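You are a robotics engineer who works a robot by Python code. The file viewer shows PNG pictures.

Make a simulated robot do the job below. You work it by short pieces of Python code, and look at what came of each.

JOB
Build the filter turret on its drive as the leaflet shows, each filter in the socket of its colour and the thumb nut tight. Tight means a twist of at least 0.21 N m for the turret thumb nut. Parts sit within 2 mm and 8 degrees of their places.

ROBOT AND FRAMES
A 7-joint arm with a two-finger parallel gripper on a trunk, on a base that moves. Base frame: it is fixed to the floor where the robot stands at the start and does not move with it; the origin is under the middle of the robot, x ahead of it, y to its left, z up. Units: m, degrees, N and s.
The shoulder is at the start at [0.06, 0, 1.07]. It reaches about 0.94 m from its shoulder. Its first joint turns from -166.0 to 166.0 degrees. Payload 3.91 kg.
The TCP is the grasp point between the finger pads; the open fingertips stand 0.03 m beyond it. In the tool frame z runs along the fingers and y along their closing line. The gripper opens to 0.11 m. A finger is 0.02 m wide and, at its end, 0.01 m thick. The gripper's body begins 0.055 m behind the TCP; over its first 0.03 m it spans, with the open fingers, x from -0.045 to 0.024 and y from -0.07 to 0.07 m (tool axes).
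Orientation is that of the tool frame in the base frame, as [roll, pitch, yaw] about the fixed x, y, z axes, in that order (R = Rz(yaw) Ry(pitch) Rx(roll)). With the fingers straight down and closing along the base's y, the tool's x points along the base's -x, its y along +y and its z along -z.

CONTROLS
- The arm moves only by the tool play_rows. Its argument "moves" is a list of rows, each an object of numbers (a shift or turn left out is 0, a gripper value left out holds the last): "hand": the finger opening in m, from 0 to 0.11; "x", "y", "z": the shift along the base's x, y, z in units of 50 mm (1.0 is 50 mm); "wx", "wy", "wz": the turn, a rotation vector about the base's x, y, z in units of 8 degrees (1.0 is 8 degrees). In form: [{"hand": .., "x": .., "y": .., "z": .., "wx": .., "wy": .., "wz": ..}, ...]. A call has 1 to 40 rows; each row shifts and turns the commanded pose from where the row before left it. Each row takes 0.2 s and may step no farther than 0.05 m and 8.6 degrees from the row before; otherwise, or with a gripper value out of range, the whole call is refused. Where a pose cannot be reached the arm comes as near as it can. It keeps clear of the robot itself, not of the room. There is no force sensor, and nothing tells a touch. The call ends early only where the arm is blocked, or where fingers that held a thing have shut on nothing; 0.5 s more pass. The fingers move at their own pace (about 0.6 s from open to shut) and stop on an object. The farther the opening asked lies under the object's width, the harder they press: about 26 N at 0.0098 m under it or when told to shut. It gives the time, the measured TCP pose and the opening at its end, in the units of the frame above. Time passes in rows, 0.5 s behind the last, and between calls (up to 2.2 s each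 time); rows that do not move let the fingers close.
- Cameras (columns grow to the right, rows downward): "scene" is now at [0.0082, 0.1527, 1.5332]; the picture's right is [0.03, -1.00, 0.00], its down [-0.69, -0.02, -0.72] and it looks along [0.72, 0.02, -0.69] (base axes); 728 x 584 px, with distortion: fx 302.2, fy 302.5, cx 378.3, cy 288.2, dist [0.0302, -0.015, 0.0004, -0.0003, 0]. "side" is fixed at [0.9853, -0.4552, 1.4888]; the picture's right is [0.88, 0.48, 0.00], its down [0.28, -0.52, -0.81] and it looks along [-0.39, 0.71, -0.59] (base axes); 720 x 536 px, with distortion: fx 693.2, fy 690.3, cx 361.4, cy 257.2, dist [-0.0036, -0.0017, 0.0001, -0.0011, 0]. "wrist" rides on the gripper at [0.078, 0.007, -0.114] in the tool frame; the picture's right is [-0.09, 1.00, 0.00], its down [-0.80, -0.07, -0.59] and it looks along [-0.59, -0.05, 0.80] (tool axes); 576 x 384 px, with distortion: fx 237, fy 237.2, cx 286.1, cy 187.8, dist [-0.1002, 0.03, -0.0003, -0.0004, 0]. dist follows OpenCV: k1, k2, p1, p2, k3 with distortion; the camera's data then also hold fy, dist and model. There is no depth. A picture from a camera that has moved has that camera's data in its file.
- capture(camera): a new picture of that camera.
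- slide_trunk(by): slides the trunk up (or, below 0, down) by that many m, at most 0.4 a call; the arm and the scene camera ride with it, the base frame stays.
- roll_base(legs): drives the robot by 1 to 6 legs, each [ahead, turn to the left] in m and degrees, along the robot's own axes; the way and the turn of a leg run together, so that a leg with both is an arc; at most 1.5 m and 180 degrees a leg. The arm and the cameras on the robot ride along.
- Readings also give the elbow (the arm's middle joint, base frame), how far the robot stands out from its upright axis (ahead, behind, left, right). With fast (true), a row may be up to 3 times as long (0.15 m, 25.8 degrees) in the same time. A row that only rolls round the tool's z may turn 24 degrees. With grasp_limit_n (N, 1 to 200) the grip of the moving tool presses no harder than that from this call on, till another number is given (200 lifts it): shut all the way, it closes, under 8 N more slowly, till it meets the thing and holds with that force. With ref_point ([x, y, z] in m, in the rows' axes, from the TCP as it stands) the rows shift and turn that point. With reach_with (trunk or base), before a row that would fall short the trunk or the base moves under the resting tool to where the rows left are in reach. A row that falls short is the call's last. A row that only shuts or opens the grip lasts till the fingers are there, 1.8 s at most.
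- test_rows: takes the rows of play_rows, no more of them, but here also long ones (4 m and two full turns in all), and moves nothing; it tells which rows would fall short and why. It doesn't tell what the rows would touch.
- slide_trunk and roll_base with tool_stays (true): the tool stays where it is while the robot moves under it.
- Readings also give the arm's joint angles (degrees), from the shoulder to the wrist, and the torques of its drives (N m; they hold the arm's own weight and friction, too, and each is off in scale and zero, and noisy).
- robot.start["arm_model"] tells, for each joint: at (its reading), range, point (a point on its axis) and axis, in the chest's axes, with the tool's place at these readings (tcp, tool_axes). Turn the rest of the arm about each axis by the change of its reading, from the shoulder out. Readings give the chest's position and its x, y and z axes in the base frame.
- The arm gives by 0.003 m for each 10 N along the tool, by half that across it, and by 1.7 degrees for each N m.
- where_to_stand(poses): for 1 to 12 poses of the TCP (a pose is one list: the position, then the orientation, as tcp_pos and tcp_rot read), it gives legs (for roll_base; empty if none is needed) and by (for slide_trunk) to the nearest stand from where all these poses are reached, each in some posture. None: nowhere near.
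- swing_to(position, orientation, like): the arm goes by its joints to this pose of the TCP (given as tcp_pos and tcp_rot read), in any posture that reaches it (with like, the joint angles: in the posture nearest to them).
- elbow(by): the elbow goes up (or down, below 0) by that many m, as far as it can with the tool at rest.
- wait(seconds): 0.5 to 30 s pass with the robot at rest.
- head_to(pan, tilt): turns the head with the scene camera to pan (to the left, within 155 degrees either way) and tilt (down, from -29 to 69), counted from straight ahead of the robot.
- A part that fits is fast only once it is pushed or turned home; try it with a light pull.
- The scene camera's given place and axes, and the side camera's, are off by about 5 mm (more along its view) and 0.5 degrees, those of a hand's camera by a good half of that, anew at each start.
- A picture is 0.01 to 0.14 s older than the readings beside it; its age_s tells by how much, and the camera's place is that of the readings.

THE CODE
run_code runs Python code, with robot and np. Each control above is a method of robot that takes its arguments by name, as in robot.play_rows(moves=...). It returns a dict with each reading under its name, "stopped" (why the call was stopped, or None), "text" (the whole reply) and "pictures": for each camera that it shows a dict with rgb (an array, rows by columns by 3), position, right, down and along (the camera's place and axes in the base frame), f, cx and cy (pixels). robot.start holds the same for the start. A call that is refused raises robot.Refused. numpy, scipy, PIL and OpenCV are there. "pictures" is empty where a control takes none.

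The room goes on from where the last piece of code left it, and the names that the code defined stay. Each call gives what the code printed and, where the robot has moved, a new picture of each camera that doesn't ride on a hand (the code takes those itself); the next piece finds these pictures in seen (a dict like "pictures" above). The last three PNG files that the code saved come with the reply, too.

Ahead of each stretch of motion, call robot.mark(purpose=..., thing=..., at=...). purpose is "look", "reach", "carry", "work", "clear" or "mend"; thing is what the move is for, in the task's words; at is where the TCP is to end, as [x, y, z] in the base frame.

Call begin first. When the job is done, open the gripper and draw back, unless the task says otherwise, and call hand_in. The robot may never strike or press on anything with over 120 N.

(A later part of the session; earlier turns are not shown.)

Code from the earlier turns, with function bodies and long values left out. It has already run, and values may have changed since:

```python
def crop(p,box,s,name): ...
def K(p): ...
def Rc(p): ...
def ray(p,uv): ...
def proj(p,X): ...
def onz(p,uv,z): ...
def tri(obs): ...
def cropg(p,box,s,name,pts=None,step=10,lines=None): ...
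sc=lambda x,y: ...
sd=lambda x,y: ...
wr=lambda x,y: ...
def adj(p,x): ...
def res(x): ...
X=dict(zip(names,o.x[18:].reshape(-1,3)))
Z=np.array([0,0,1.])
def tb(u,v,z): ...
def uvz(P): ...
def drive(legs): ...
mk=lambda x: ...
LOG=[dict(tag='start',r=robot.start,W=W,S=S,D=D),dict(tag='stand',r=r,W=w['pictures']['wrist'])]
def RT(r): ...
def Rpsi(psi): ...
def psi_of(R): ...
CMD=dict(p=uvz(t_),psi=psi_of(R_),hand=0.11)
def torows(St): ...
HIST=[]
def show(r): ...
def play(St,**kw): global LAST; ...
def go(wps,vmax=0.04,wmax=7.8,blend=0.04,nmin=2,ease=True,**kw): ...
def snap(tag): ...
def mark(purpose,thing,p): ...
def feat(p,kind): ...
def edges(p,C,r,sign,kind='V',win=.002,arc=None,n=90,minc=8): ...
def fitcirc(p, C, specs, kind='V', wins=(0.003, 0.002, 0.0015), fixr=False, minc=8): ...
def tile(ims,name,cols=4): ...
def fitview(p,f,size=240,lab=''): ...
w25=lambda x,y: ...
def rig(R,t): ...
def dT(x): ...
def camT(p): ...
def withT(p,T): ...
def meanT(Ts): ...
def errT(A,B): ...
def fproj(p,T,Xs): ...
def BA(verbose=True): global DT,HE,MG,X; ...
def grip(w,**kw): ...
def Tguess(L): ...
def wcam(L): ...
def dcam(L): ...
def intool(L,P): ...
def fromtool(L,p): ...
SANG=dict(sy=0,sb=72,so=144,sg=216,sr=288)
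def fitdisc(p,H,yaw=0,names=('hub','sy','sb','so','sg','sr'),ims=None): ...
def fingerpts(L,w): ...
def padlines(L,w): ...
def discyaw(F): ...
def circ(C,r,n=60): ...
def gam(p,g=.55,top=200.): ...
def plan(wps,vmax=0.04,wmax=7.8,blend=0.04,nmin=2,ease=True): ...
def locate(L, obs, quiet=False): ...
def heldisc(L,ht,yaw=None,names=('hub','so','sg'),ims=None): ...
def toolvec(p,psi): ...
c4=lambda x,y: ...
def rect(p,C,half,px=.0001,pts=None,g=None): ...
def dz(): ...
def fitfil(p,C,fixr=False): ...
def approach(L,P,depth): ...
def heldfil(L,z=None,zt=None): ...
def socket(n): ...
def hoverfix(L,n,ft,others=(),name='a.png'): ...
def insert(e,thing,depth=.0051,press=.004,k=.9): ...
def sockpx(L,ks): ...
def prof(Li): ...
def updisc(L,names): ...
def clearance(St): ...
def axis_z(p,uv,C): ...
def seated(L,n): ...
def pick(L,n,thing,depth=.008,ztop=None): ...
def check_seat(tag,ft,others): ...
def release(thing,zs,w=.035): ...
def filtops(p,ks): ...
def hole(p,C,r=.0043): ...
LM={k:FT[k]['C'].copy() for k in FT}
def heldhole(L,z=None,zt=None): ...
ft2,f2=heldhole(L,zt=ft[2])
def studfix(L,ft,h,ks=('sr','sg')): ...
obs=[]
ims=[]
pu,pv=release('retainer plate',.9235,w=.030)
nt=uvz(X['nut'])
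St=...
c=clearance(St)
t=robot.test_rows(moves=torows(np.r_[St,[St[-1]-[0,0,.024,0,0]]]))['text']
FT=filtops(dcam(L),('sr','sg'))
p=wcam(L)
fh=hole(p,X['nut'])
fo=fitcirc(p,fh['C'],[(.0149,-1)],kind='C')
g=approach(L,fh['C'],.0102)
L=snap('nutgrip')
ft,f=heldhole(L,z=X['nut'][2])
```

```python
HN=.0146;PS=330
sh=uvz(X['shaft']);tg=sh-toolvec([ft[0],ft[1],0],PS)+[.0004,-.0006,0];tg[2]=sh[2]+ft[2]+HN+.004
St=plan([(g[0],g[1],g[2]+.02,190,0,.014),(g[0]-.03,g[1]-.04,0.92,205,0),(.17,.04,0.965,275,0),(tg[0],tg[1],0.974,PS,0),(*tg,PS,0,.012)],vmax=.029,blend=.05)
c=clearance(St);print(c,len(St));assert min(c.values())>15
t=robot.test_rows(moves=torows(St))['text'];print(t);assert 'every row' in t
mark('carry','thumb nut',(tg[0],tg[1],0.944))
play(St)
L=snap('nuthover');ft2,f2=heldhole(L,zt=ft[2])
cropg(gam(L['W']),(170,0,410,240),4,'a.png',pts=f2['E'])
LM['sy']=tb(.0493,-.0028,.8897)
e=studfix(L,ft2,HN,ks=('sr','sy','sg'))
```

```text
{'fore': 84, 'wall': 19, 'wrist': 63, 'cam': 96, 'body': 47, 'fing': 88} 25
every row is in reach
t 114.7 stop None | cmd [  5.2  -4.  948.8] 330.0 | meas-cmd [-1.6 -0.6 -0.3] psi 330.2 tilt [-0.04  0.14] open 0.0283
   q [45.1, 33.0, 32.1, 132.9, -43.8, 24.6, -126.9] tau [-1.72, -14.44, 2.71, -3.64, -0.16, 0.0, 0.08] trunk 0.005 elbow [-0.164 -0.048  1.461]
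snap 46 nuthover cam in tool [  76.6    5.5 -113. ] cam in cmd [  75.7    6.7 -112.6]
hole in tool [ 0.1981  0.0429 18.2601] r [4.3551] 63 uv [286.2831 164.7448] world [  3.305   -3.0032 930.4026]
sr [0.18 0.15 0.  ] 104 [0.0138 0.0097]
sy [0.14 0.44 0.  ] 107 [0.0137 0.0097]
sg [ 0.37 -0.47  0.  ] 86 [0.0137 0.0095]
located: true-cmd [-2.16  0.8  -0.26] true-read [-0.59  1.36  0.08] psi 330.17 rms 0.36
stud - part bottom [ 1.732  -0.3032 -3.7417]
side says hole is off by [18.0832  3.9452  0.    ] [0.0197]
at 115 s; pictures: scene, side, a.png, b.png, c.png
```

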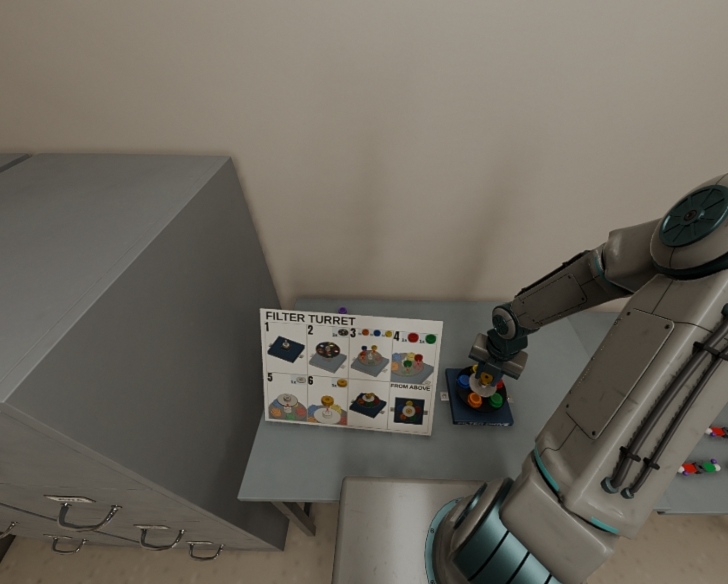

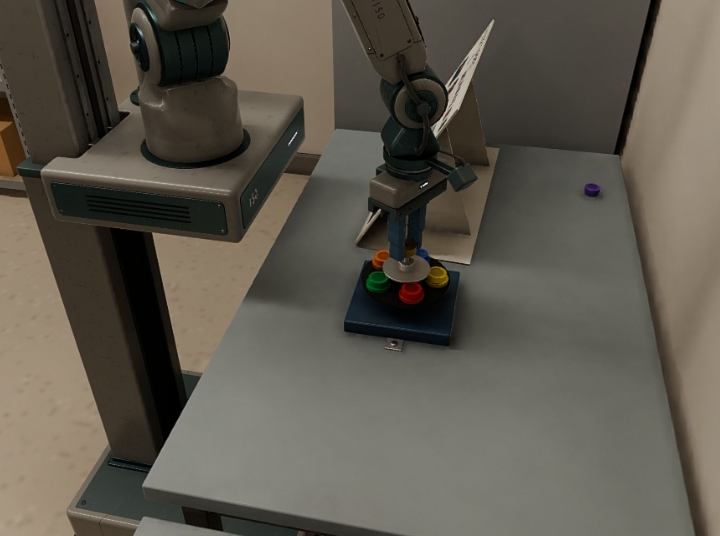

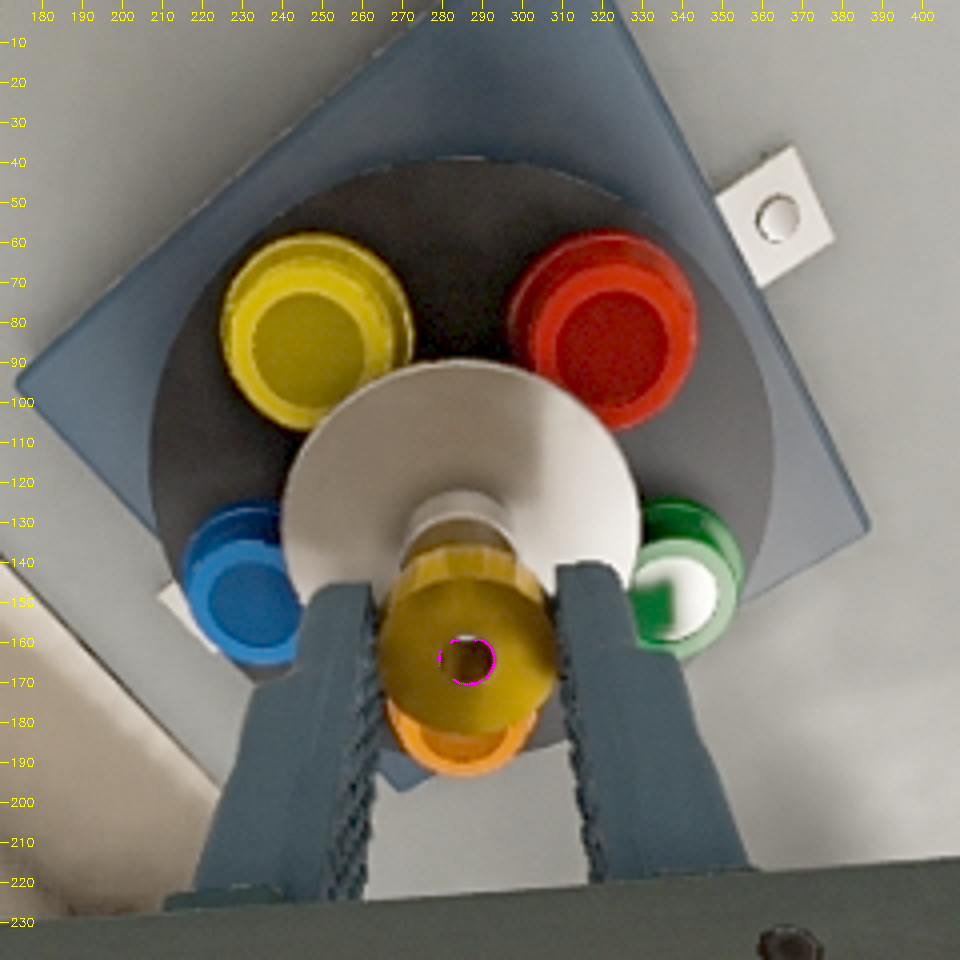

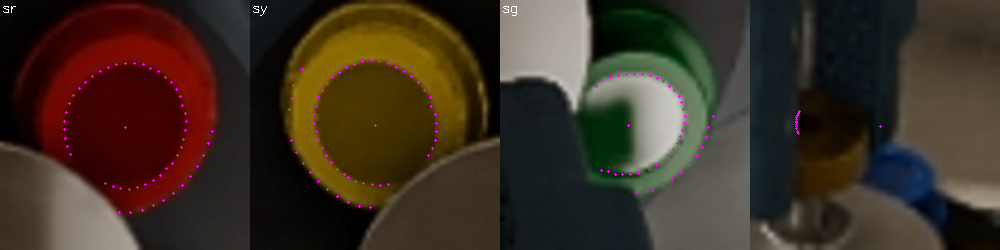

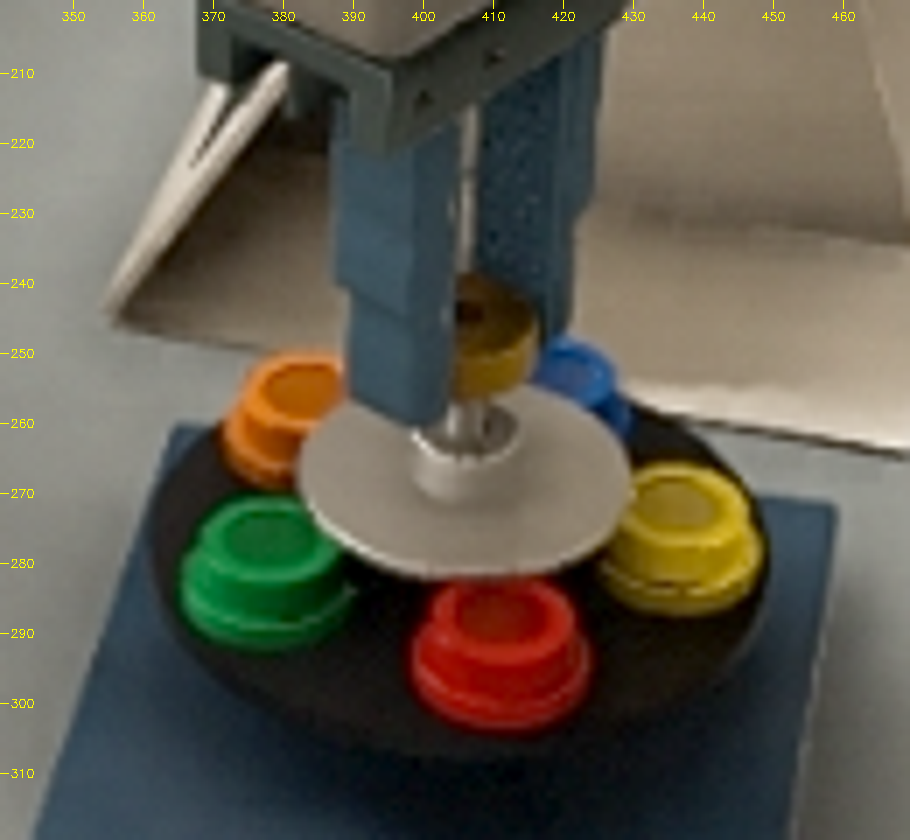

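```python
q=CMD['p']+[.0016,-.0003,e[2]];zc=q[2];print(zc)
mark('work','thumb nut',(q[0],q[1],zc-.0085))
go([(q[0],q[1],zc+.002,PS,0,.0014),(q[0],q[1],zc-.0035,PS,0,.002)],blend=.0005,ease=False)
def nutstate(tag,ks=('sr','sy','sg','so','sb'),draw=True):
    L=snap(tag);p=wcam(L);obs=[]
    for k in ks:
        a=(SANG[k]-CMD['psi']+180)%360-180
        if abs(a)>85: continue
        try: f=fitcirc(p,LM[k],[(.0097,1)],kind='C',minc=3,fixr=True,wins=(.0025,.0015))
        except Exception: continue
        if f['n']>50: obs.append((LM[k],f['uv'],.4))
    if obs: locate(L,obs)
    f=fitcirc(wcam(L),fromtool(L,ft),[(.0147,-1,lambda a:abs(a)>60)],kind='C',minc=3,fixr=True,wins=(.002,.0015))
    print('tcp',uvz(Tguess(L)[:3,3])*1e3,'nut uv',f['uv'],f['n'])
    if draw: tile([cropg(gam(L['W']),(205,60,365,220),4.4,None),cropg(gam(L['D'],.7),(360,215,455,310),7.4,None)],'a.png',2)
    return L
L=nutstate('nutset')
```

```text
0.9451015604355186
t 116.1 stop None | cmd [  6.8  -4.3 941.6] 330.0 | meas-cmd [-1.2  0.8  1.2] psi 330.1 tilt [-0.31  0.06] open 0.0283
   q [43.7, 33.9, 30.9, 132.5, -44.8, 24.2, -125.6] tau [-1.54, -14.6, 3.68, -3.79, -0.07, -0.39, -0.01] trunk 0.005 elbow [-0.157 -0.047  1.456]
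snap 47 nutset cam in tool [  76.4    5.5 -113.2] cam in cmd [  75.6    5.1 -114. ]
located: true-cmd [-1.75  1.48  1.32] true-read [-0.58  0.69  0.12] psi 330.06 rms 0.38
tcp [  5.0282  -2.8264 942.9179] nut uv [286.2283 165.1134] 24
at 116 s; pictures: scene, side, a.png
```

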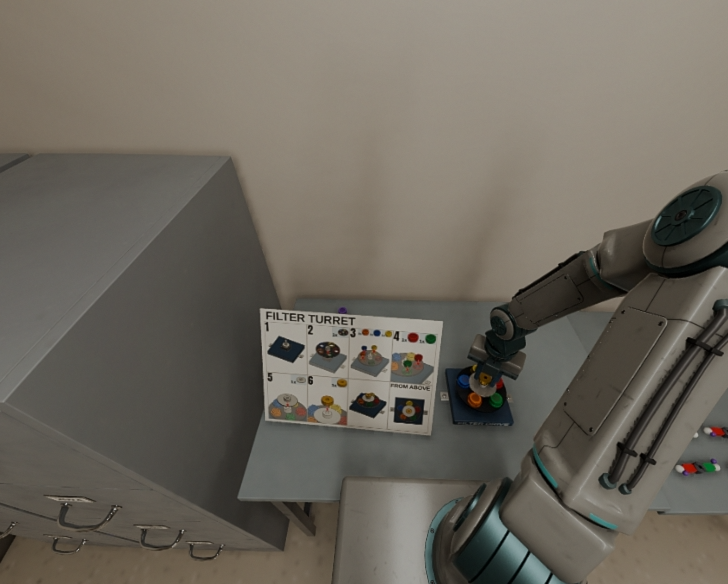

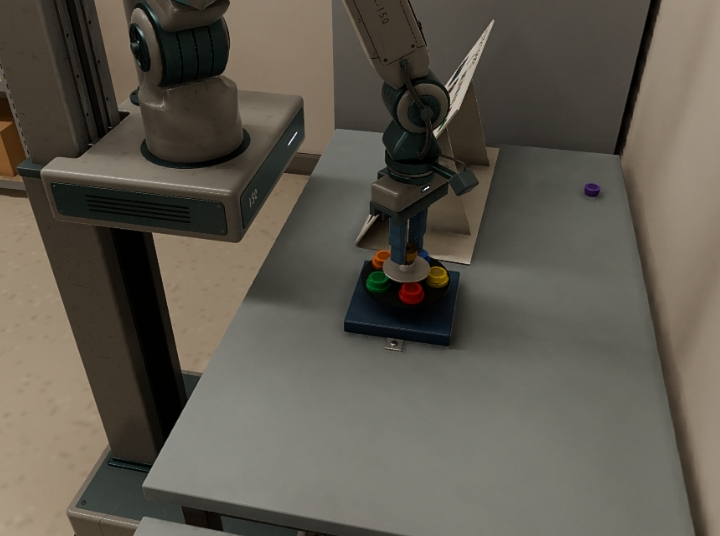

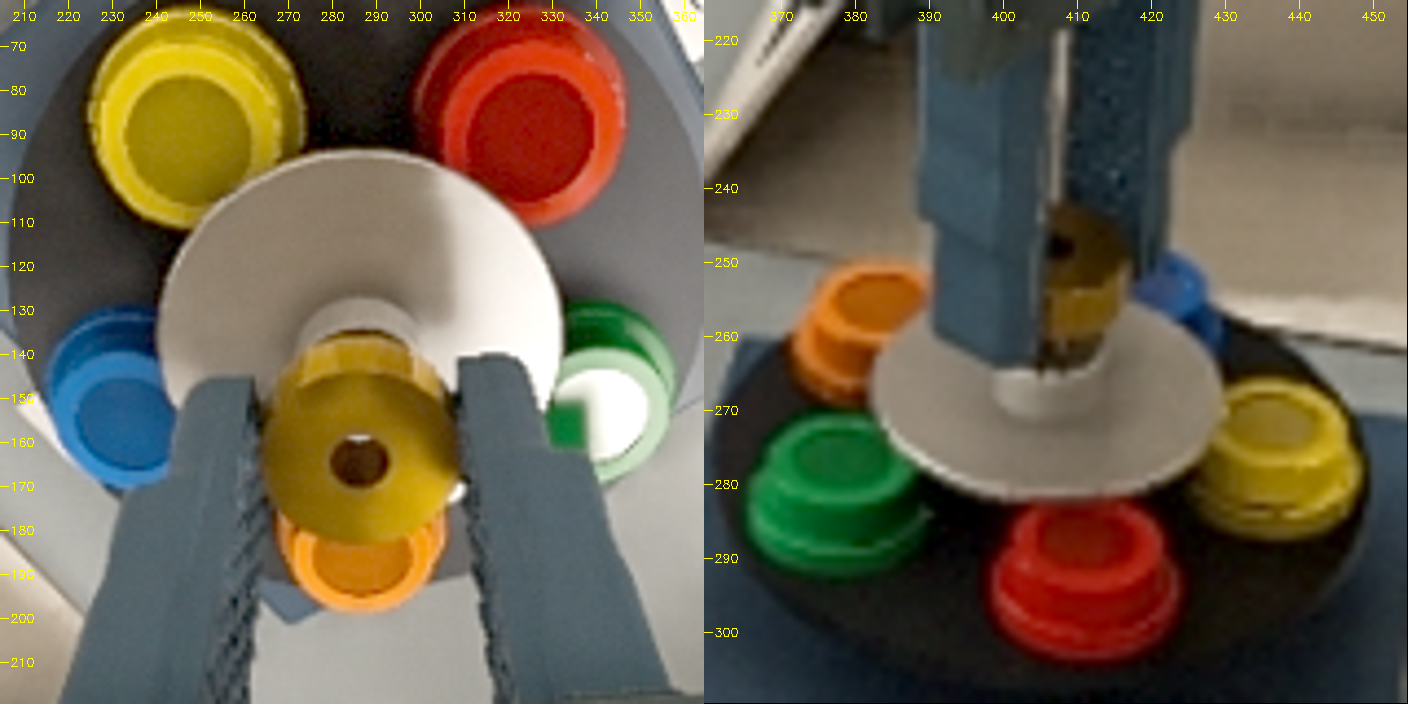

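```python
z0=CMD['p'][2]
St=plan([(.0064,-.0040,z0-.0012,322,0),(.0055,-.0040,z0-.0016,255,0),(.0050,-.0037,z0-.0020,180,0),(.0050,-.0036,z0-.0022,130,0)],wmax=8.5,blend=.0001,ease=(2,2))
print(clearance(St),len(St))
r=play(St);print([l for l in r['text'].split('\n') if 'allow' in l])
L=nutstate('stroke1')
```

```text
{'fore': 98, 'wall': 263, 'wrist': 84, 'cam': 71, 'body': 51, 'fing': 88} 26
t 121.4 stop None | cmd [  5.   -3.6 939.4] 130.0 | meas-cmd [1.2 0.5 1.6] psi 130.1 tilt [ 0.04 -0.36] open 0.0283
   q [2.3, 31.2, -16.3, 132.8, 26.1, 18.6, 8.2] tau [-1.64, -15.02, 0.78, -2.85, 0.04, 0.85, 0.01] trunk 0.005 elbow [-0.114  0.082  1.466]
["joints allow a turn about the tool's z of: [200.0, -270.0]"]
snap 48 stroke1 cam in tool [  79.7    6.3 -113.5] cam in cmd [  80.     7.8 -114.7]
located: true-cmd [ 0.11 -0.19  1.87] true-read [-1.06 -0.73  0.27] psi 130.12 rms 0.74
tcp [  5.1091  -3.7875 941.269 ] nut uv [286.5564 164.3394] 38
at 121 s; pictures: scene, side, a.png
```

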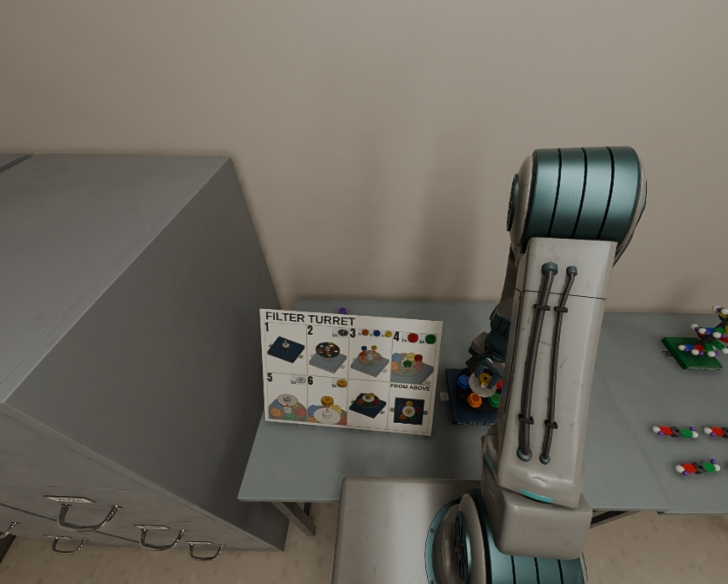

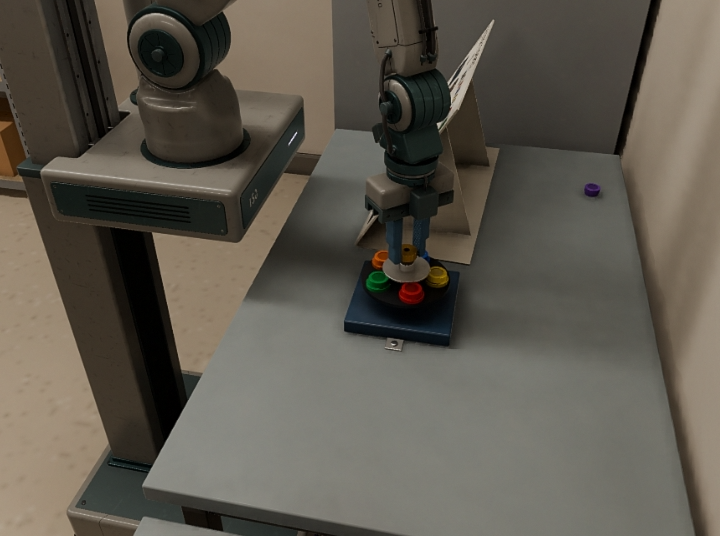

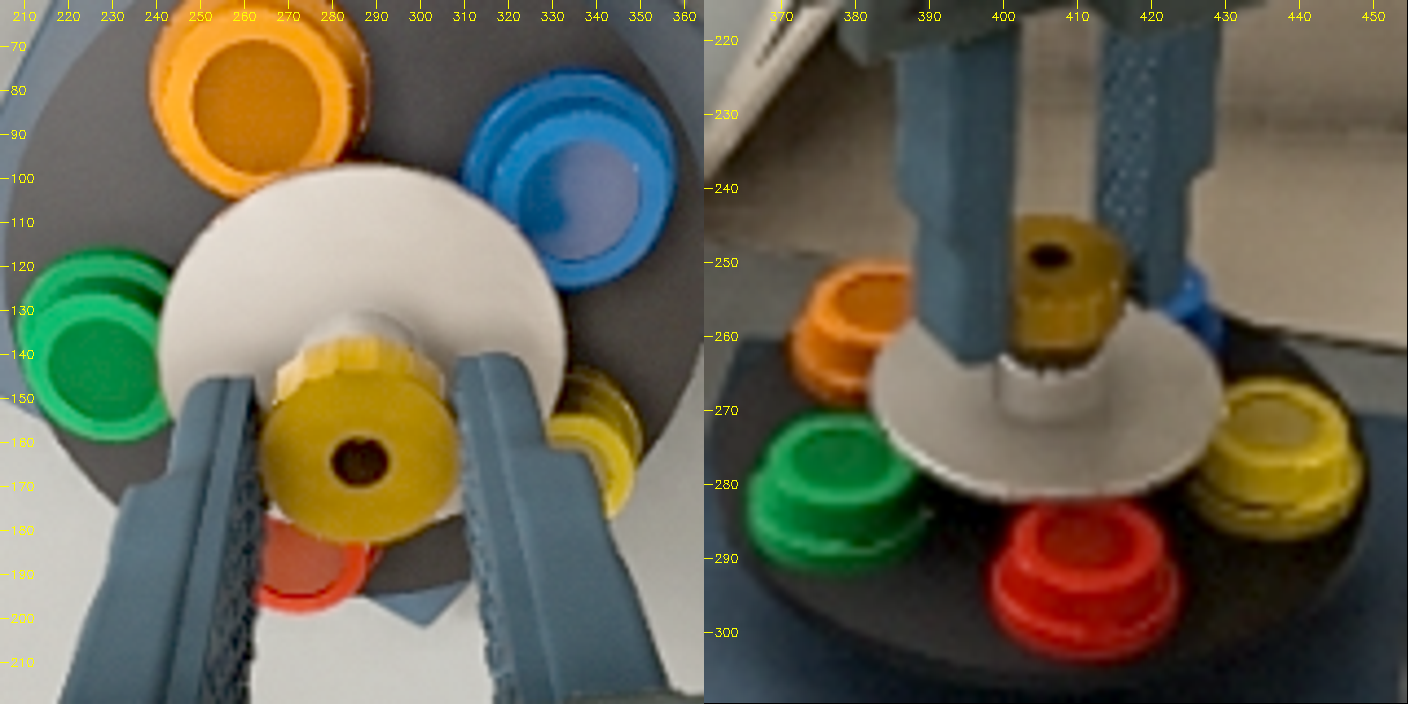

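```python
AX=tb(.0051,-.0037,0)
def nutz(L):
    C=AX+Z*(uvz(fromtool(L,ft))[2]);f=hole(dcam(L),C);z,m=axis_z(dcam(L),f['uv'],C);print('nut top by side camera',round(z*1e3,2),'miss',round(m*1e3,2),f['uv'],f['r']);return z
nutz(L)
def roll(dpsi,wmax=23.,ease=(2,2),pre=None,**kw):
    n=2
    while True:
        w=np.minimum(1,np.minimum(np.arange(1,n+1)/ease[0],np.arange(n,0,-1)/ease[1]))
        if w.sum()*wmax>=abs(dpsi):break
        n+=1
    s=list(CMD['p'])+[CMD['psi'],CMD['hand']];St=[s]
    for p_ in (pre or []): St.append(p_)
    for a in w/w.sum()*dpsi: s=list(St[-1]);s[3]+=a;St.append(s)
    return play(np.array(St),**kw)
print(clearance(np.array([[.0059,-.0038,z,ps,0] for z in (.936,.941) for ps in (100,105,110)])))
PU,PV=.0059,-.0038
roll(350-130,pre=[[PU,PV,.9405,130,0],[PU,PV,.9405,130,.038]])
L=nutstate('back1')
```

```text
nut top by side camera 923.26 miss 0.04 [406.2733 249.2148] [0.004]
{'fore': 96, 'wall': 283, 'wrist': 84, 'cam': 30, 'body': 82, 'fing': 107}
t 124.6 stop None | cmd [  5.9  -3.8 940.5] 350.0 | meas-cmd [0.2 0.8 1.8] psi 350.2 tilt [0.13 0.18] open 0.0383
   q [47.4, 35.3, 34.9, 132.8, -49.7, 25.4, -141.7] tau [-1.61, -13.75, 2.87, -3.64, -0.15, -0.07, 0.08] trunk 0.005 elbow [-0.159 -0.062  1.453]
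snap 49 back1 cam in tool [  76.7    7.  -112. ] cam in cmd [  76.5    6.4 -113.9]
located: true-cmd [-1.56  0.83  1.49] true-read [-1.73  0.06 -0.31] psi 350.23 rms 0.48
tcp [  4.3411  -2.9711 941.9856] nut uv [286.4533 162.8566] 39
at 125 s; pictures: scene, side, a.png
```

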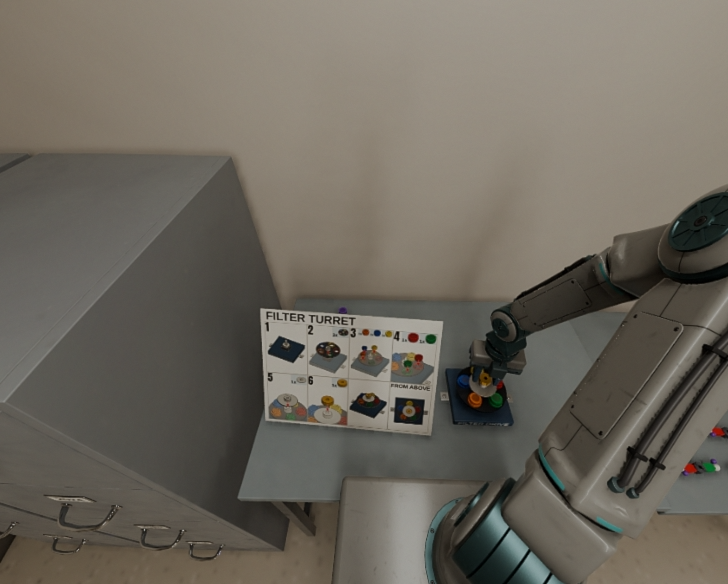

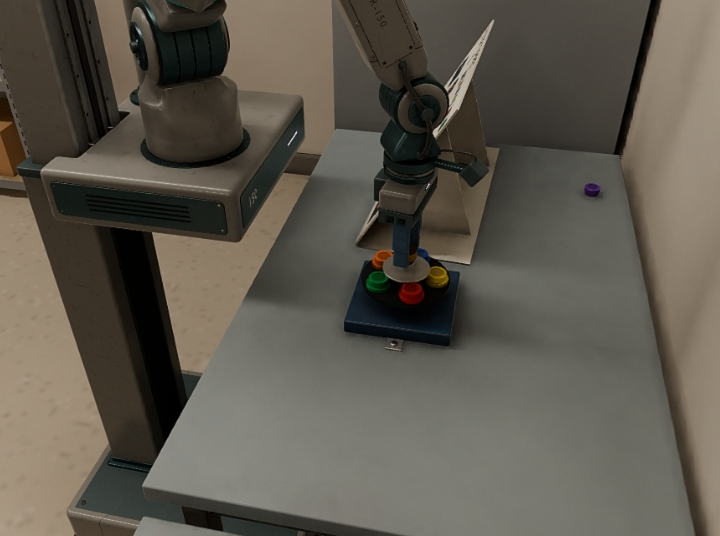

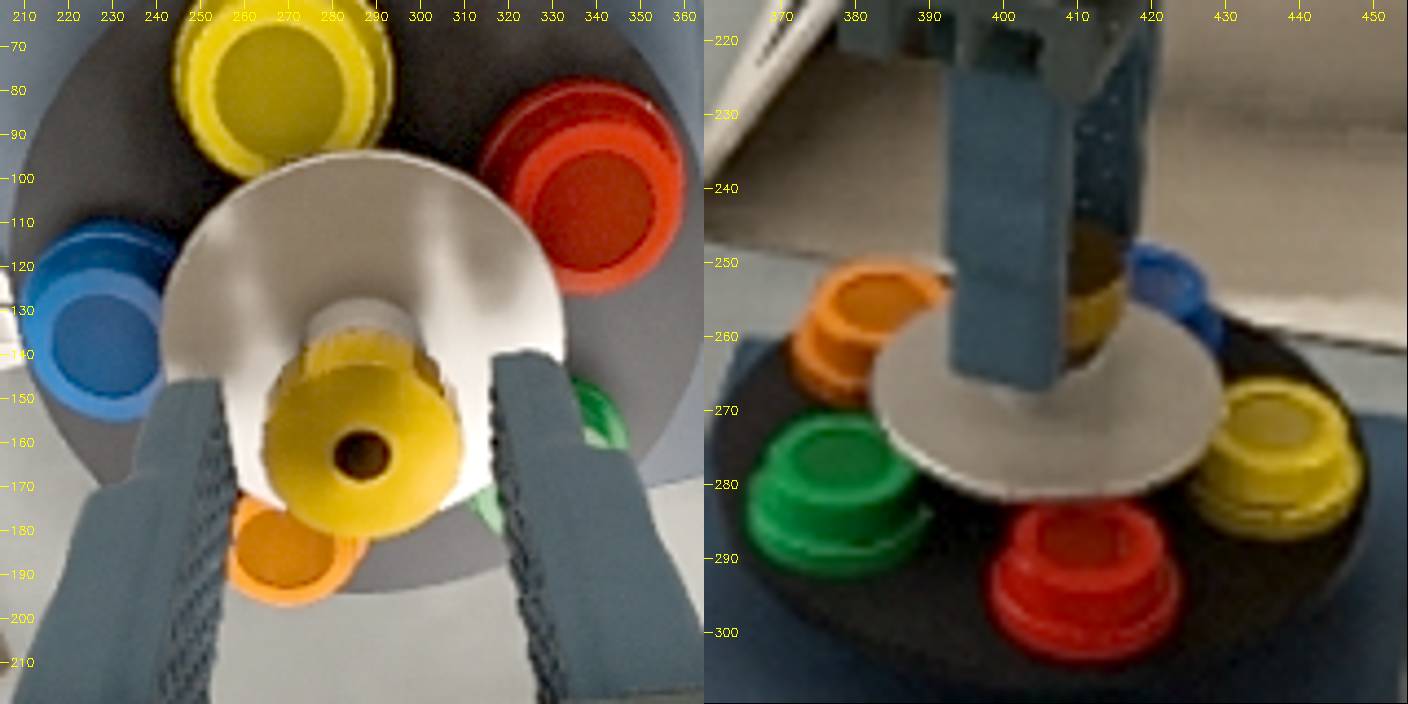

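```python
def stroke(zg,drop,tag,a0=350,a1=105,wmax=16.,lim=16):
    play(np.array([list(CMD['p'])+[a0,CMD['hand']],[PU+.0004,PV-.0002,zg,a0,CMD['hand']],[PU+.0004,PV-.0002,zg,a0,0]]),grasp_limit_n=lim)
    La=snap(tag+'grip')
    roll(a1-a0,wmax=wmax,pre=[[PU,PV,zg-drop,a0,0]])
    L=nutstate(tag,draw=False);z=nutz(L)
    tile([cropg(gam(La['W']),(245,115,330,200),5.5,None),cropg(gam(L['W']),(245,115,330,200),5.5,None),cropg(gam(L['D'],.7),(370,225,445,300),6.2,None)],'a.png',3)
    return z
zn=stroke(.9403,.0012,'stroke2')
```

```text
t 125.4 stop None | cmd [  6.3  -4.  940.3] 350.0 | meas-cmd [0.2 0.8 1.7] psi 350.1 tilt [-0.38  0.17] open 0.0289
   q [47.4, 35.5, 35.0, 132.5, -49.4, 25.9, -141.8] tau [-0.68, -13.97, 3.62, -3.05, -0.01, 0.13, -0.07] trunk 0.005 elbow [-0.161 -0.062  1.452]
snap 50 stroke2grip cam in tool [  76.2    7.2 -114.3] cam in cmd [  77.     6.4 -115.5]
t 129.4 stop None | cmd [  5.9  -3.8 939.1] 105.0 | meas-cmd [-0.3  0.9  2.3] psi 105.0 tilt [-0.17 -0.15] open 0.0284
   q [-2.9, 32.3, -22.2, 132.6, 34.4, 20.6, 25.7] tau [-1.14, -13.59, -0.76, -3.57, 0.01, 0.26, 0.01] trunk 0.005 elbow [-0.11   0.1    1.463]
snap 51 stroke2 cam in tool [  80.6    5.2 -112.6] cam in cmd [  81.8    5.6 -114.7]
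located: true-cmd [-1.23  1.05  2.14] true-read [-0.92  0.14 -0.16] psi 104.93 rms 0.74
tcp [  4.6747  -2.7489 941.2421] nut uv [286.8331 165.4549] 27
nut top by side camera 922.2 miss 0.03 [406.296  249.8355] [0.0039]
at 129 s; pictures: scene, side, a.png
```

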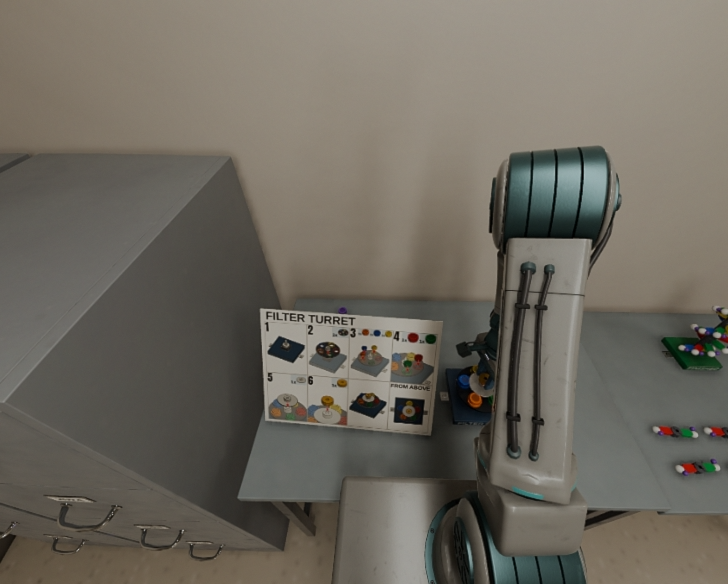

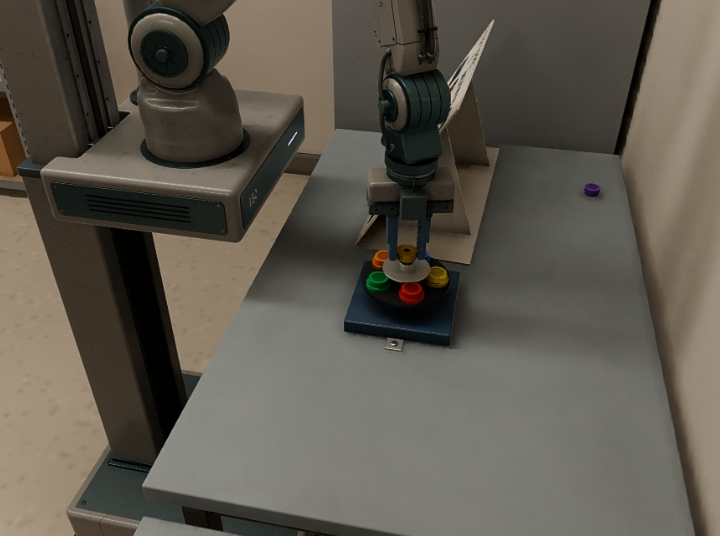

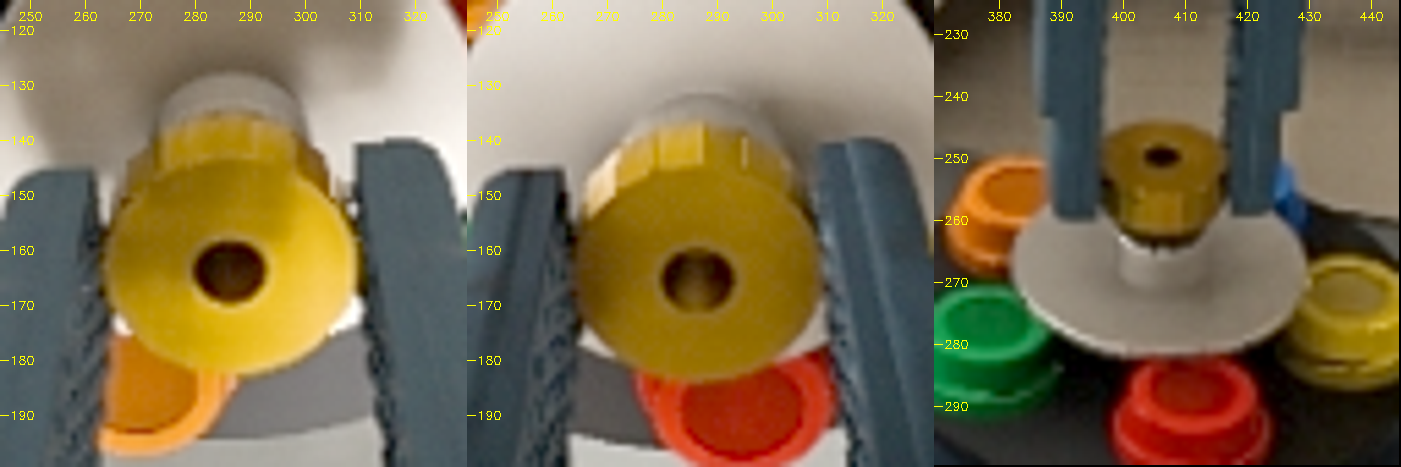

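```python
def cycle(tag,drop=.001,a0=345,a1=105,wmax=18.):
    s=list(CMD['p'])+[CMD['psi']]
    roll(a0-CMD['psi'],pre=[s+[.038]])
    grip(0.0)
    La=snap(tag+'grip')
    roll(a1-a0,wmax=wmax,pre=[[PU+.0002,PV-.0002,CMD['p'][2]-drop,a0,0]])
    L=nutstate(tag,draw=False);z=nutz(L)
    tile([cropg(gam(La['W']),(245,115,330,200),5.5,None),cropg(gam(L['W']),(245,115,330,200),5.5,None),cropg(gam(L['D'],.7),(370,225,445,300),6.2,None)],tag+'.png',3)
    return z
for k in (3,4,5):
    z=cycle(f'stroke{k}');d=zn-z;zn=z;print('--- dropped',d*1e3,'tau7',LAST['joint torques'][6])
    if abs(LAST['joint torques'][6])>.16 or d<.0005 or z<.9192: break
```

```text
t 132.6 stop None | cmd [  5.9  -3.8 939.1] 345.0 | meas-cmd [0.4 0.3 1.5] psi 345.4 tilt [ 0.07 -0.12] open 0.0378
   q [46.0, 35.2, 33.5, 132.6, -49.2, 24.9, -137.2] tau [-0.79, -13.57, 3.03, -3.31, -0.1, 0.13, 0.08] trunk 0.005 elbow [-0.158 -0.058  1.454]
t 133.3 stop None | cmd [  5.9  -3.8 939.1] 345.0 | meas-cmd [0.4 0.3 1.5] psi 345.2 tilt [0.08 0.29] open 0.0287
   q [46.5, 35.2, 33.8, 132.6, -48.8, 24.8, -137.5] tau [-1.25, -14.85, 2.59, -2.81, -0.07, 0.47, 0.06] trunk 0.005 elbow [-0.158 -0.061  1.452]
snap 52 stroke3grip cam in tool [  75.6    6.9 -112.1] cam in cmd [  75.9    6.8 -113.6]
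t 136.9 stop None | cmd [  6.1  -4.  938.1] 105.0 | meas-cmd [ 0.2 -0.1  1.7] psi 105.3 tilt [-0.29 -0.08] open 0.0287
   q [-2.4, 32.4, -21.9, 132.6, 34.4, 20.4, 25.2] tau [-0.73, -13.78, -1.03, -4.08, -0.04, -0.01, 0.06] trunk 0.005 elbow [-0.109  0.1    1.463]
snap 53 stroke3 cam in tool [  80.9    5.9 -113.9] cam in cmd [  80.8    6.2 -115.6]
located: true-cmd [-1.24  0.75  1.86] true-read [-1.4   0.88  0.16] psi 105.29 rms 0.82
tcp [  4.8565  -3.2538 939.958 ] nut uv [286.6584 165.43  ] 29
nut top by side camera 921.61 miss 0.06 [406.3012 250.178 ] [0.0039]
--- dropped 0.5884468131668319 tau7 0.06
t 140.2 stop None | cmd [  6.1  -4.  938.1] 345.0 | meas-cmd [-0.7  2.2  2.6] psi 345.4 tilt [ 0.07 -0.12] open 0.0378
   q [45.7, 35.1, 33.3, 132.9, -49.3, 24.6, -136.9] tau [-0.42, -13.56, 3.09, -3.8, -0.05, 0.11, 0.03] trunk 0.005 elbow [-0.157 -0.056  1.452]
t 140.9 stop None | cmd [  6.1  -4.  938.1] 345.0 | meas-cmd [-1.5  1.3  1.7] psi 345.5 tilt [0.05 0.19] open 0.0285
   q [46.2, 35.2, 33.6, 132.8, -49.0, 24.8, -137.4] tau [-1.93, -14.3, 3.76, -3.08, 0.01, -0.27, 0.06] trunk 0.005 elbow [-0.158 -0.059  1.454]
snap 54 stroke4grip cam in tool [  77.9    7.9 -113.7] cam in cmd [  76.2    6.7 -115.4]
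t 144.6 stop None | cmd [  6.1  -4.  937.1] 105.0 | meas-cmd [-0.5 -1.4  2. ] psi 104.9 tilt [ 0.15 -0.17] open 0.0285
   q [-2.3, 32.5, -21.8, 132.6, 34.8, 20.1, 25.1] tau [-1.97, -13.81, -0.42, -3.69, 0.0, 0.53, 0.07] trunk 0.005 elbow [-0.107  0.095  1.462]
snap 55 stroke4 cam in tool [  79.5    5.9 -112.5] cam in cmd [  78.7    5.  -114.2]
located: true-cmd [-1.2  -0.64  1.75] true-read [-0.65  0.75 -0.25] psi 104.88 rms 0.84
tcp [  4.904  -4.638 938.849] nut uv [286.2375 162.1794] 29
nut top by side camera 920.48 miss 0.07 [406.2783 250.8335] [0.0039]
--- dropped 1.1301662077846109 tau7 0.07
t 147.9 stop None | cmd [  6.1  -4.  937.1] 345.0 | meas-cmd [-1.5 -0.2  2.8] psi 345.4 tilt [-0.1   0.03] open 0.0376
   q [46.3, 35.4, 33.9, 132.5, -49.3, 25.3, -137.1] tau [-1.46, -14.47, 2.67, -3.3, -0.03, -0.01, 0.04] trunk 0.005 elbow [-0.157 -0.061  1.452]
t 148.6 stop None | cmd [  6.1  -4.  937.1] 345.0 | meas-cmd [-0.4  0.4  2.9] psi 345.4 tilt [-0.1   0.03] open 0.0287
   q [46.3, 35.4, 33.8, 132.5, -49.3, 25.3, -137.1] tau [-1.02, -13.83, 3.09, -3.77, -0.07, 0.08, 0.02] trunk 0.005 elbow [-0.157 -0.061  1.452]
snap 56 stroke5grip cam in tool [  76.5    6.2 -112.9] cam in cmd [  76.2    5.4 -115.7]
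t 152.2 stop None | cmd [  6.1  -4.  936.1] 105.0 | meas-cmd [-1.3 -0.9  3.8] psi 105.1 tilt [ 0.1  -0.39] open 0.0287
   q [-2.5, 32.5, -21.7, 132.7, 34.4, 19.8, 25.6] tau [-2.72, -13.86, -0.15, -3.36, 0.17, 0.63, 0.11] trunk 0.005 elbow [-0.107  0.102  1.462]
snap 57 stroke5 cam in tool [  81.3    7.  -112.9] cam in cmd [  81.5    5.3 -116.1]
located: true-cmd [-1.37  0.19  3.53] true-read [-0.02  1.12 -0.27] psi 105.04 rms 0.87
tcp [  4.7342  -3.8084 939.6347] nut uv [286.4515 162.3879] 33
nut top by side camera 919.93 miss 0.02 [406.1954 251.1506] [0.0039]
--- dropped 0.5531892861083687 tau7 0.11
at 152 s; pictures: scene, side, stroke3.png, stroke4.png, stroke5.png
```

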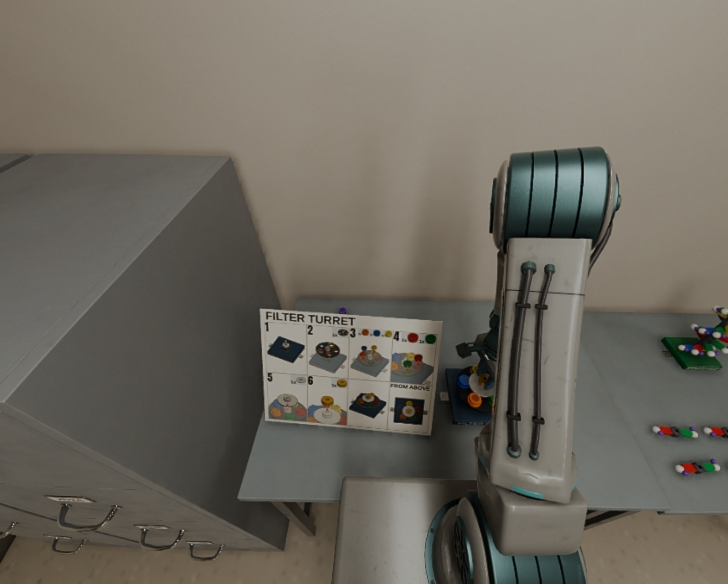

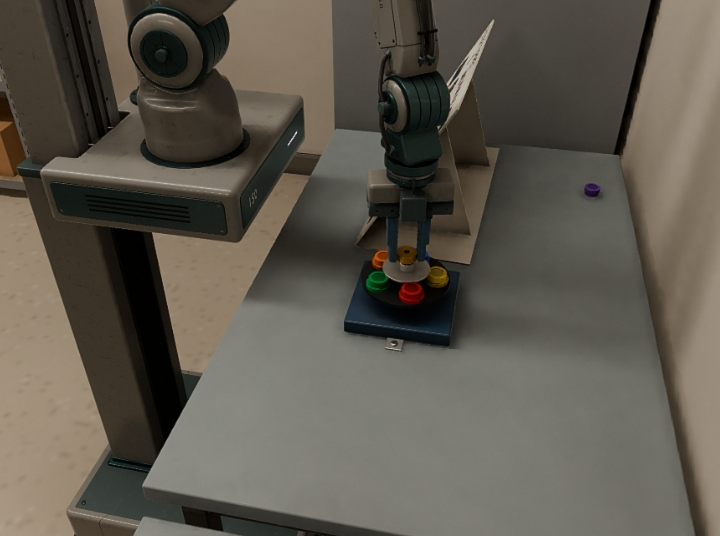

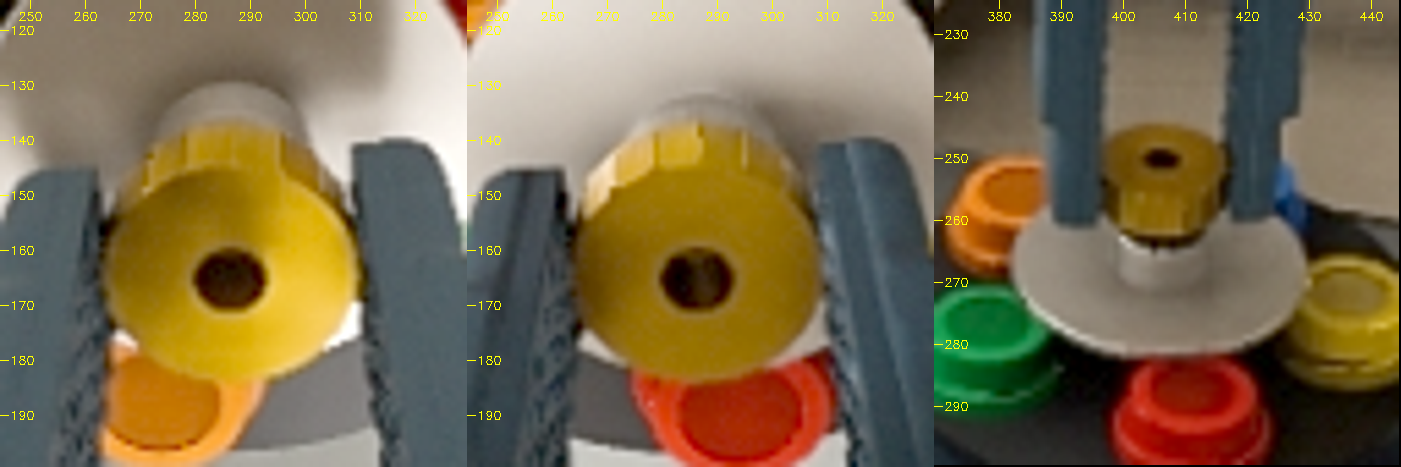

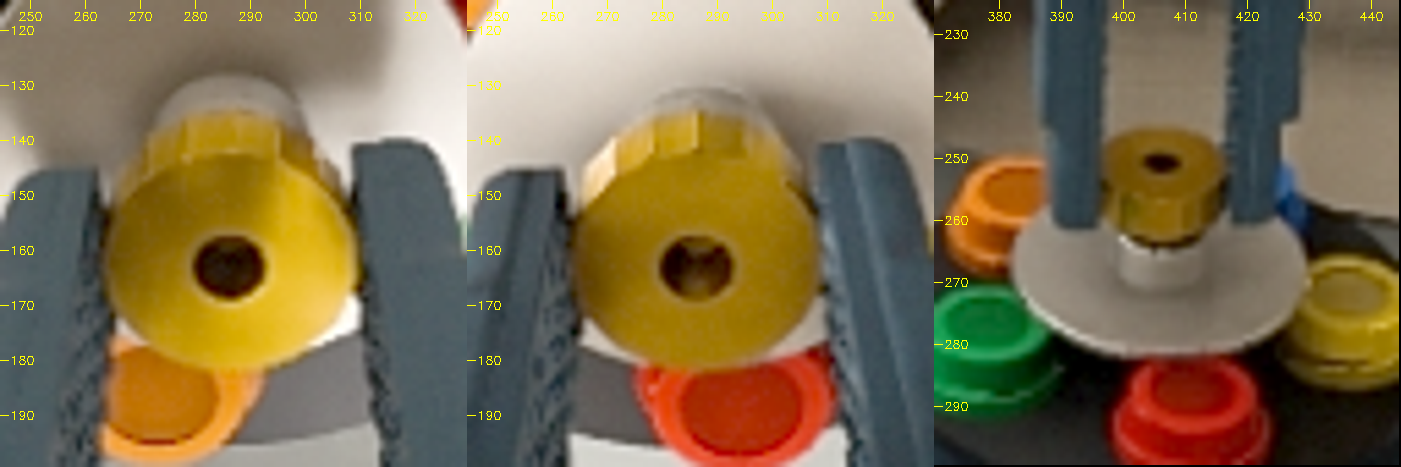

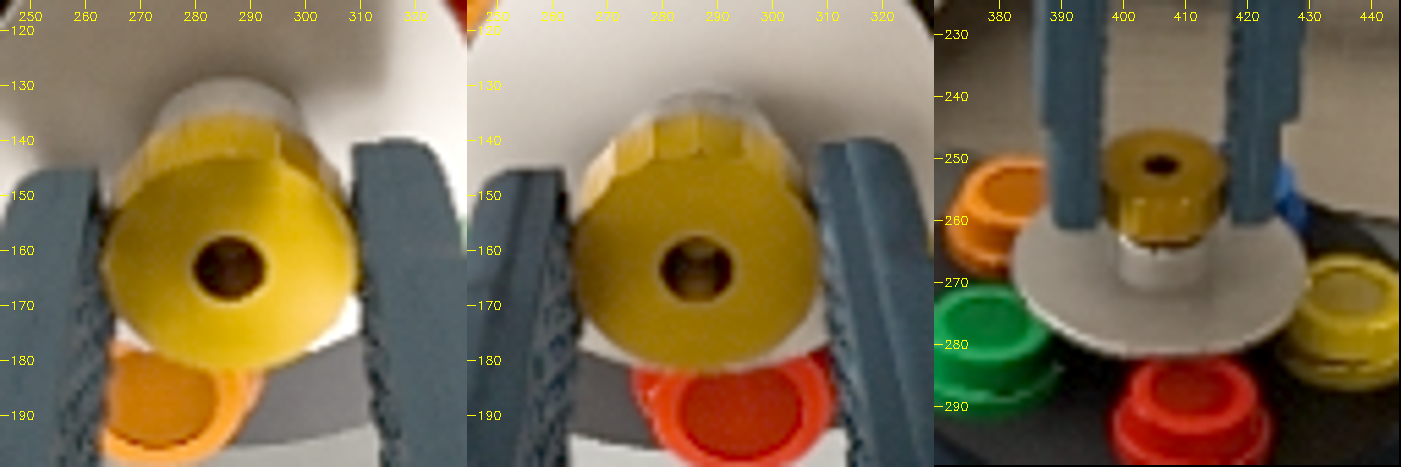

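```python
tau0=np.array([h[1]['joint torques'][6] for h in HIST[:70]]);print('tau7 zero',tau0.mean(),tau0.std())
def cycle(tag,drop=.0008,a0=345,segs=(240,),wmax=18.,lim=9):
    s=list(CMD['p'])+[CMD['psi']]
    roll(a0-CMD['psi'],pre=[s+[.038]])
    grip(0.0,grasp_limit_n=lim)
    La=snap(tag+'grip')
    for j,a in enumerate(segs):
        roll(-a,wmax=wmax,pre=[[PU+.0002,PV-.0002,CMD['p'][2]-drop,a0,0]] if j==0 else None)
        if LAST['joint torques'][6]>.17: break
    L=nutstate(tag,draw=False)
    try: z=nutz(L)
    except Exception: z=np.nan
    tile([cropg(gam(La['W']),(245,115,330,200),5.5,None),cropg(gam(L['W']),(245,115,330,200),5.5,None),cropg(gam(L['D'],.7),(370,225,445,300),6.2,None)],tag+'.png',3)
    return z
for k in (6,7):
    z=cycle(f'stroke{k}',segs=(240,) if k==6 else (120,120));d=zn-z;zn=z;print('--- dropped',d*1e3,'tau7',LAST['joint torques'][6])
    if abs(LAST['joint torques'][6])>.17 or not d>.0003: break
```

```text
tau7 zero 0.023000000000000003 0.04138150035255575
t 155.5 stop None | cmd [  6.1  -4.  936.1] 345.0 | meas-cmd [-0.5 -0.2  2.2] psi 345.7 tilt [-0.05  0.22] open 0.0377
   q [46.5, 35.7, 33.9, 132.4, -49.4, 25.1, -137.4] tau [-1.38, -14.39, 3.17, -2.91, -0.14, -0.05, 0.04] trunk 0.005 elbow [-0.158 -0.061  1.449]
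t 156.9 stop None | cmd [  6.1  -4.  936.1] 345.0 | meas-cmd [-0.4  0.1  2. ] psi 345.1 tilt [-0.17  0.15] open 0.0288
   q [46.2, 35.6, 33.7, 132.4, -49.4, 25.1, -136.9] tau [-1.24, -15.21, 3.41, -4.12, -0.15, 0.01, 0.0] trunk 0.005 elbow [-0.155 -0.061  1.452]
snap 58 stroke6grip cam in tool [  76.     5.3 -113.2] cam in cmd [  76.     5.3 -114.9]
t 160.6 stop None | cmd [  6.1  -4.  935.3] 105.0 | meas-cmd [-1.   0.5  2.3] psi 105.3 tilt [-0.04 -0.22] open 0.0288
   q [-1.1, 32.5, -20.2, 132.6, 32.9, 19.5, 26.7] tau [-1.5, -15.2, -0.61, -5.42, 0.16, -0.38, 0.06] trunk 0.005 elbow [-0.106  0.093  1.459]
snap 59 stroke6 cam in tool [  79.4    6.7 -113.5] cam in cmd [  80.6    5.6 -115.5]
located: true-cmd [-1.38  0.83  2.32] true-read [-0.39  0.3   0.02] psi 105.27 rms 0.84
tcp [  4.715   -3.1656 937.6175] nut uv [286.506  164.3318] 45
nut top by side camera 918.77 miss 0.13 [406.2658 251.8228] [0.0039]
--- dropped 1.1536226868270605 tau7 0.06
t 164.1 stop None | cmd [  6.1  -4.  935.3] 345.0 | meas-cmd [-0.5  0.4  2.2] psi 345.4 tilt [-0.17  0.15] open 0.0374
   q [46.7, 36.2, 34.3, 132.4, -50.6, 25.3, -136.0] tau [-1.05, -14.56, 2.94, -3.34, -0.12, -0.04, -0.03] trunk 0.005 elbow [-0.156 -0.063  1.448]
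t 165.1 stop None | cmd [  6.1  -4.  935.3] 345.0 | meas-cmd [0.6 0.2 1.7] psi 345.4 tilt [-0.17  0.15] open 0.029
   q [46.7, 36.2, 34.3, 132.3, -50.7, 25.4, -136.1] tau [-0.81, -13.78, 3.15, -3.53, 0.0, -0.07, -0.07] trunk 0.005 elbow [-0.156 -0.065  1.446]
snap 60 stroke7grip cam in tool [  76.4    7.1 -112.8] cam in cmd [  77.3    6.5 -114.2]
t 167.3 stop None | cmd [  6.1  -4.  934.5] 225.0 | meas-cmd [-1.6  0.2  2.4] psi 225.6 tilt [0.28 0.14] open 0.0292
   q [23.4, 31.1, 7.1, 132.8, -12.3, 16.4, -51.7] tau [-0.46, -14.5, 0.88, -4.11, -0.06, -0.25, 0.13] trunk 0.005 elbow [-0.129  0.016  1.466]
t 169.2 stop None | cmd [  6.1  -4.  934.5] 105.0 | meas-cmd [0.5 0.2 2.5] psi 105.6 tilt [-0.07 -0.12] open 0.029
   q [-1.7, 32.8, -21.1, 132.6, 35.0, 19.7, 24.2] tau [-1.75, -14.15, -1.34, -3.43, -0.08, 0.11, 0.18] trunk 0.005 elbow [-0.105  0.095  1.463]
snap 61 stroke7 cam in tool [  79.8    4.1 -112.8] cam in cmd [  80.1    4.  -115.2]
located: true-cmd [-1.01 -0.17  2.51] true-read [-1.48 -0.36  0.01] psi 105.61 rms 0.76
tcp [  5.085   -4.171  937.0143] nut uv [286.3934 162.9597] 44
nut top by side camera 918.69 miss 0.07 [406.2272 251.8717] [0.0039]
--- dropped 0.08759695081705932 tau7 0.18
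at 169 s; pictures: scene, side, stroke6.png, stroke7.png
```

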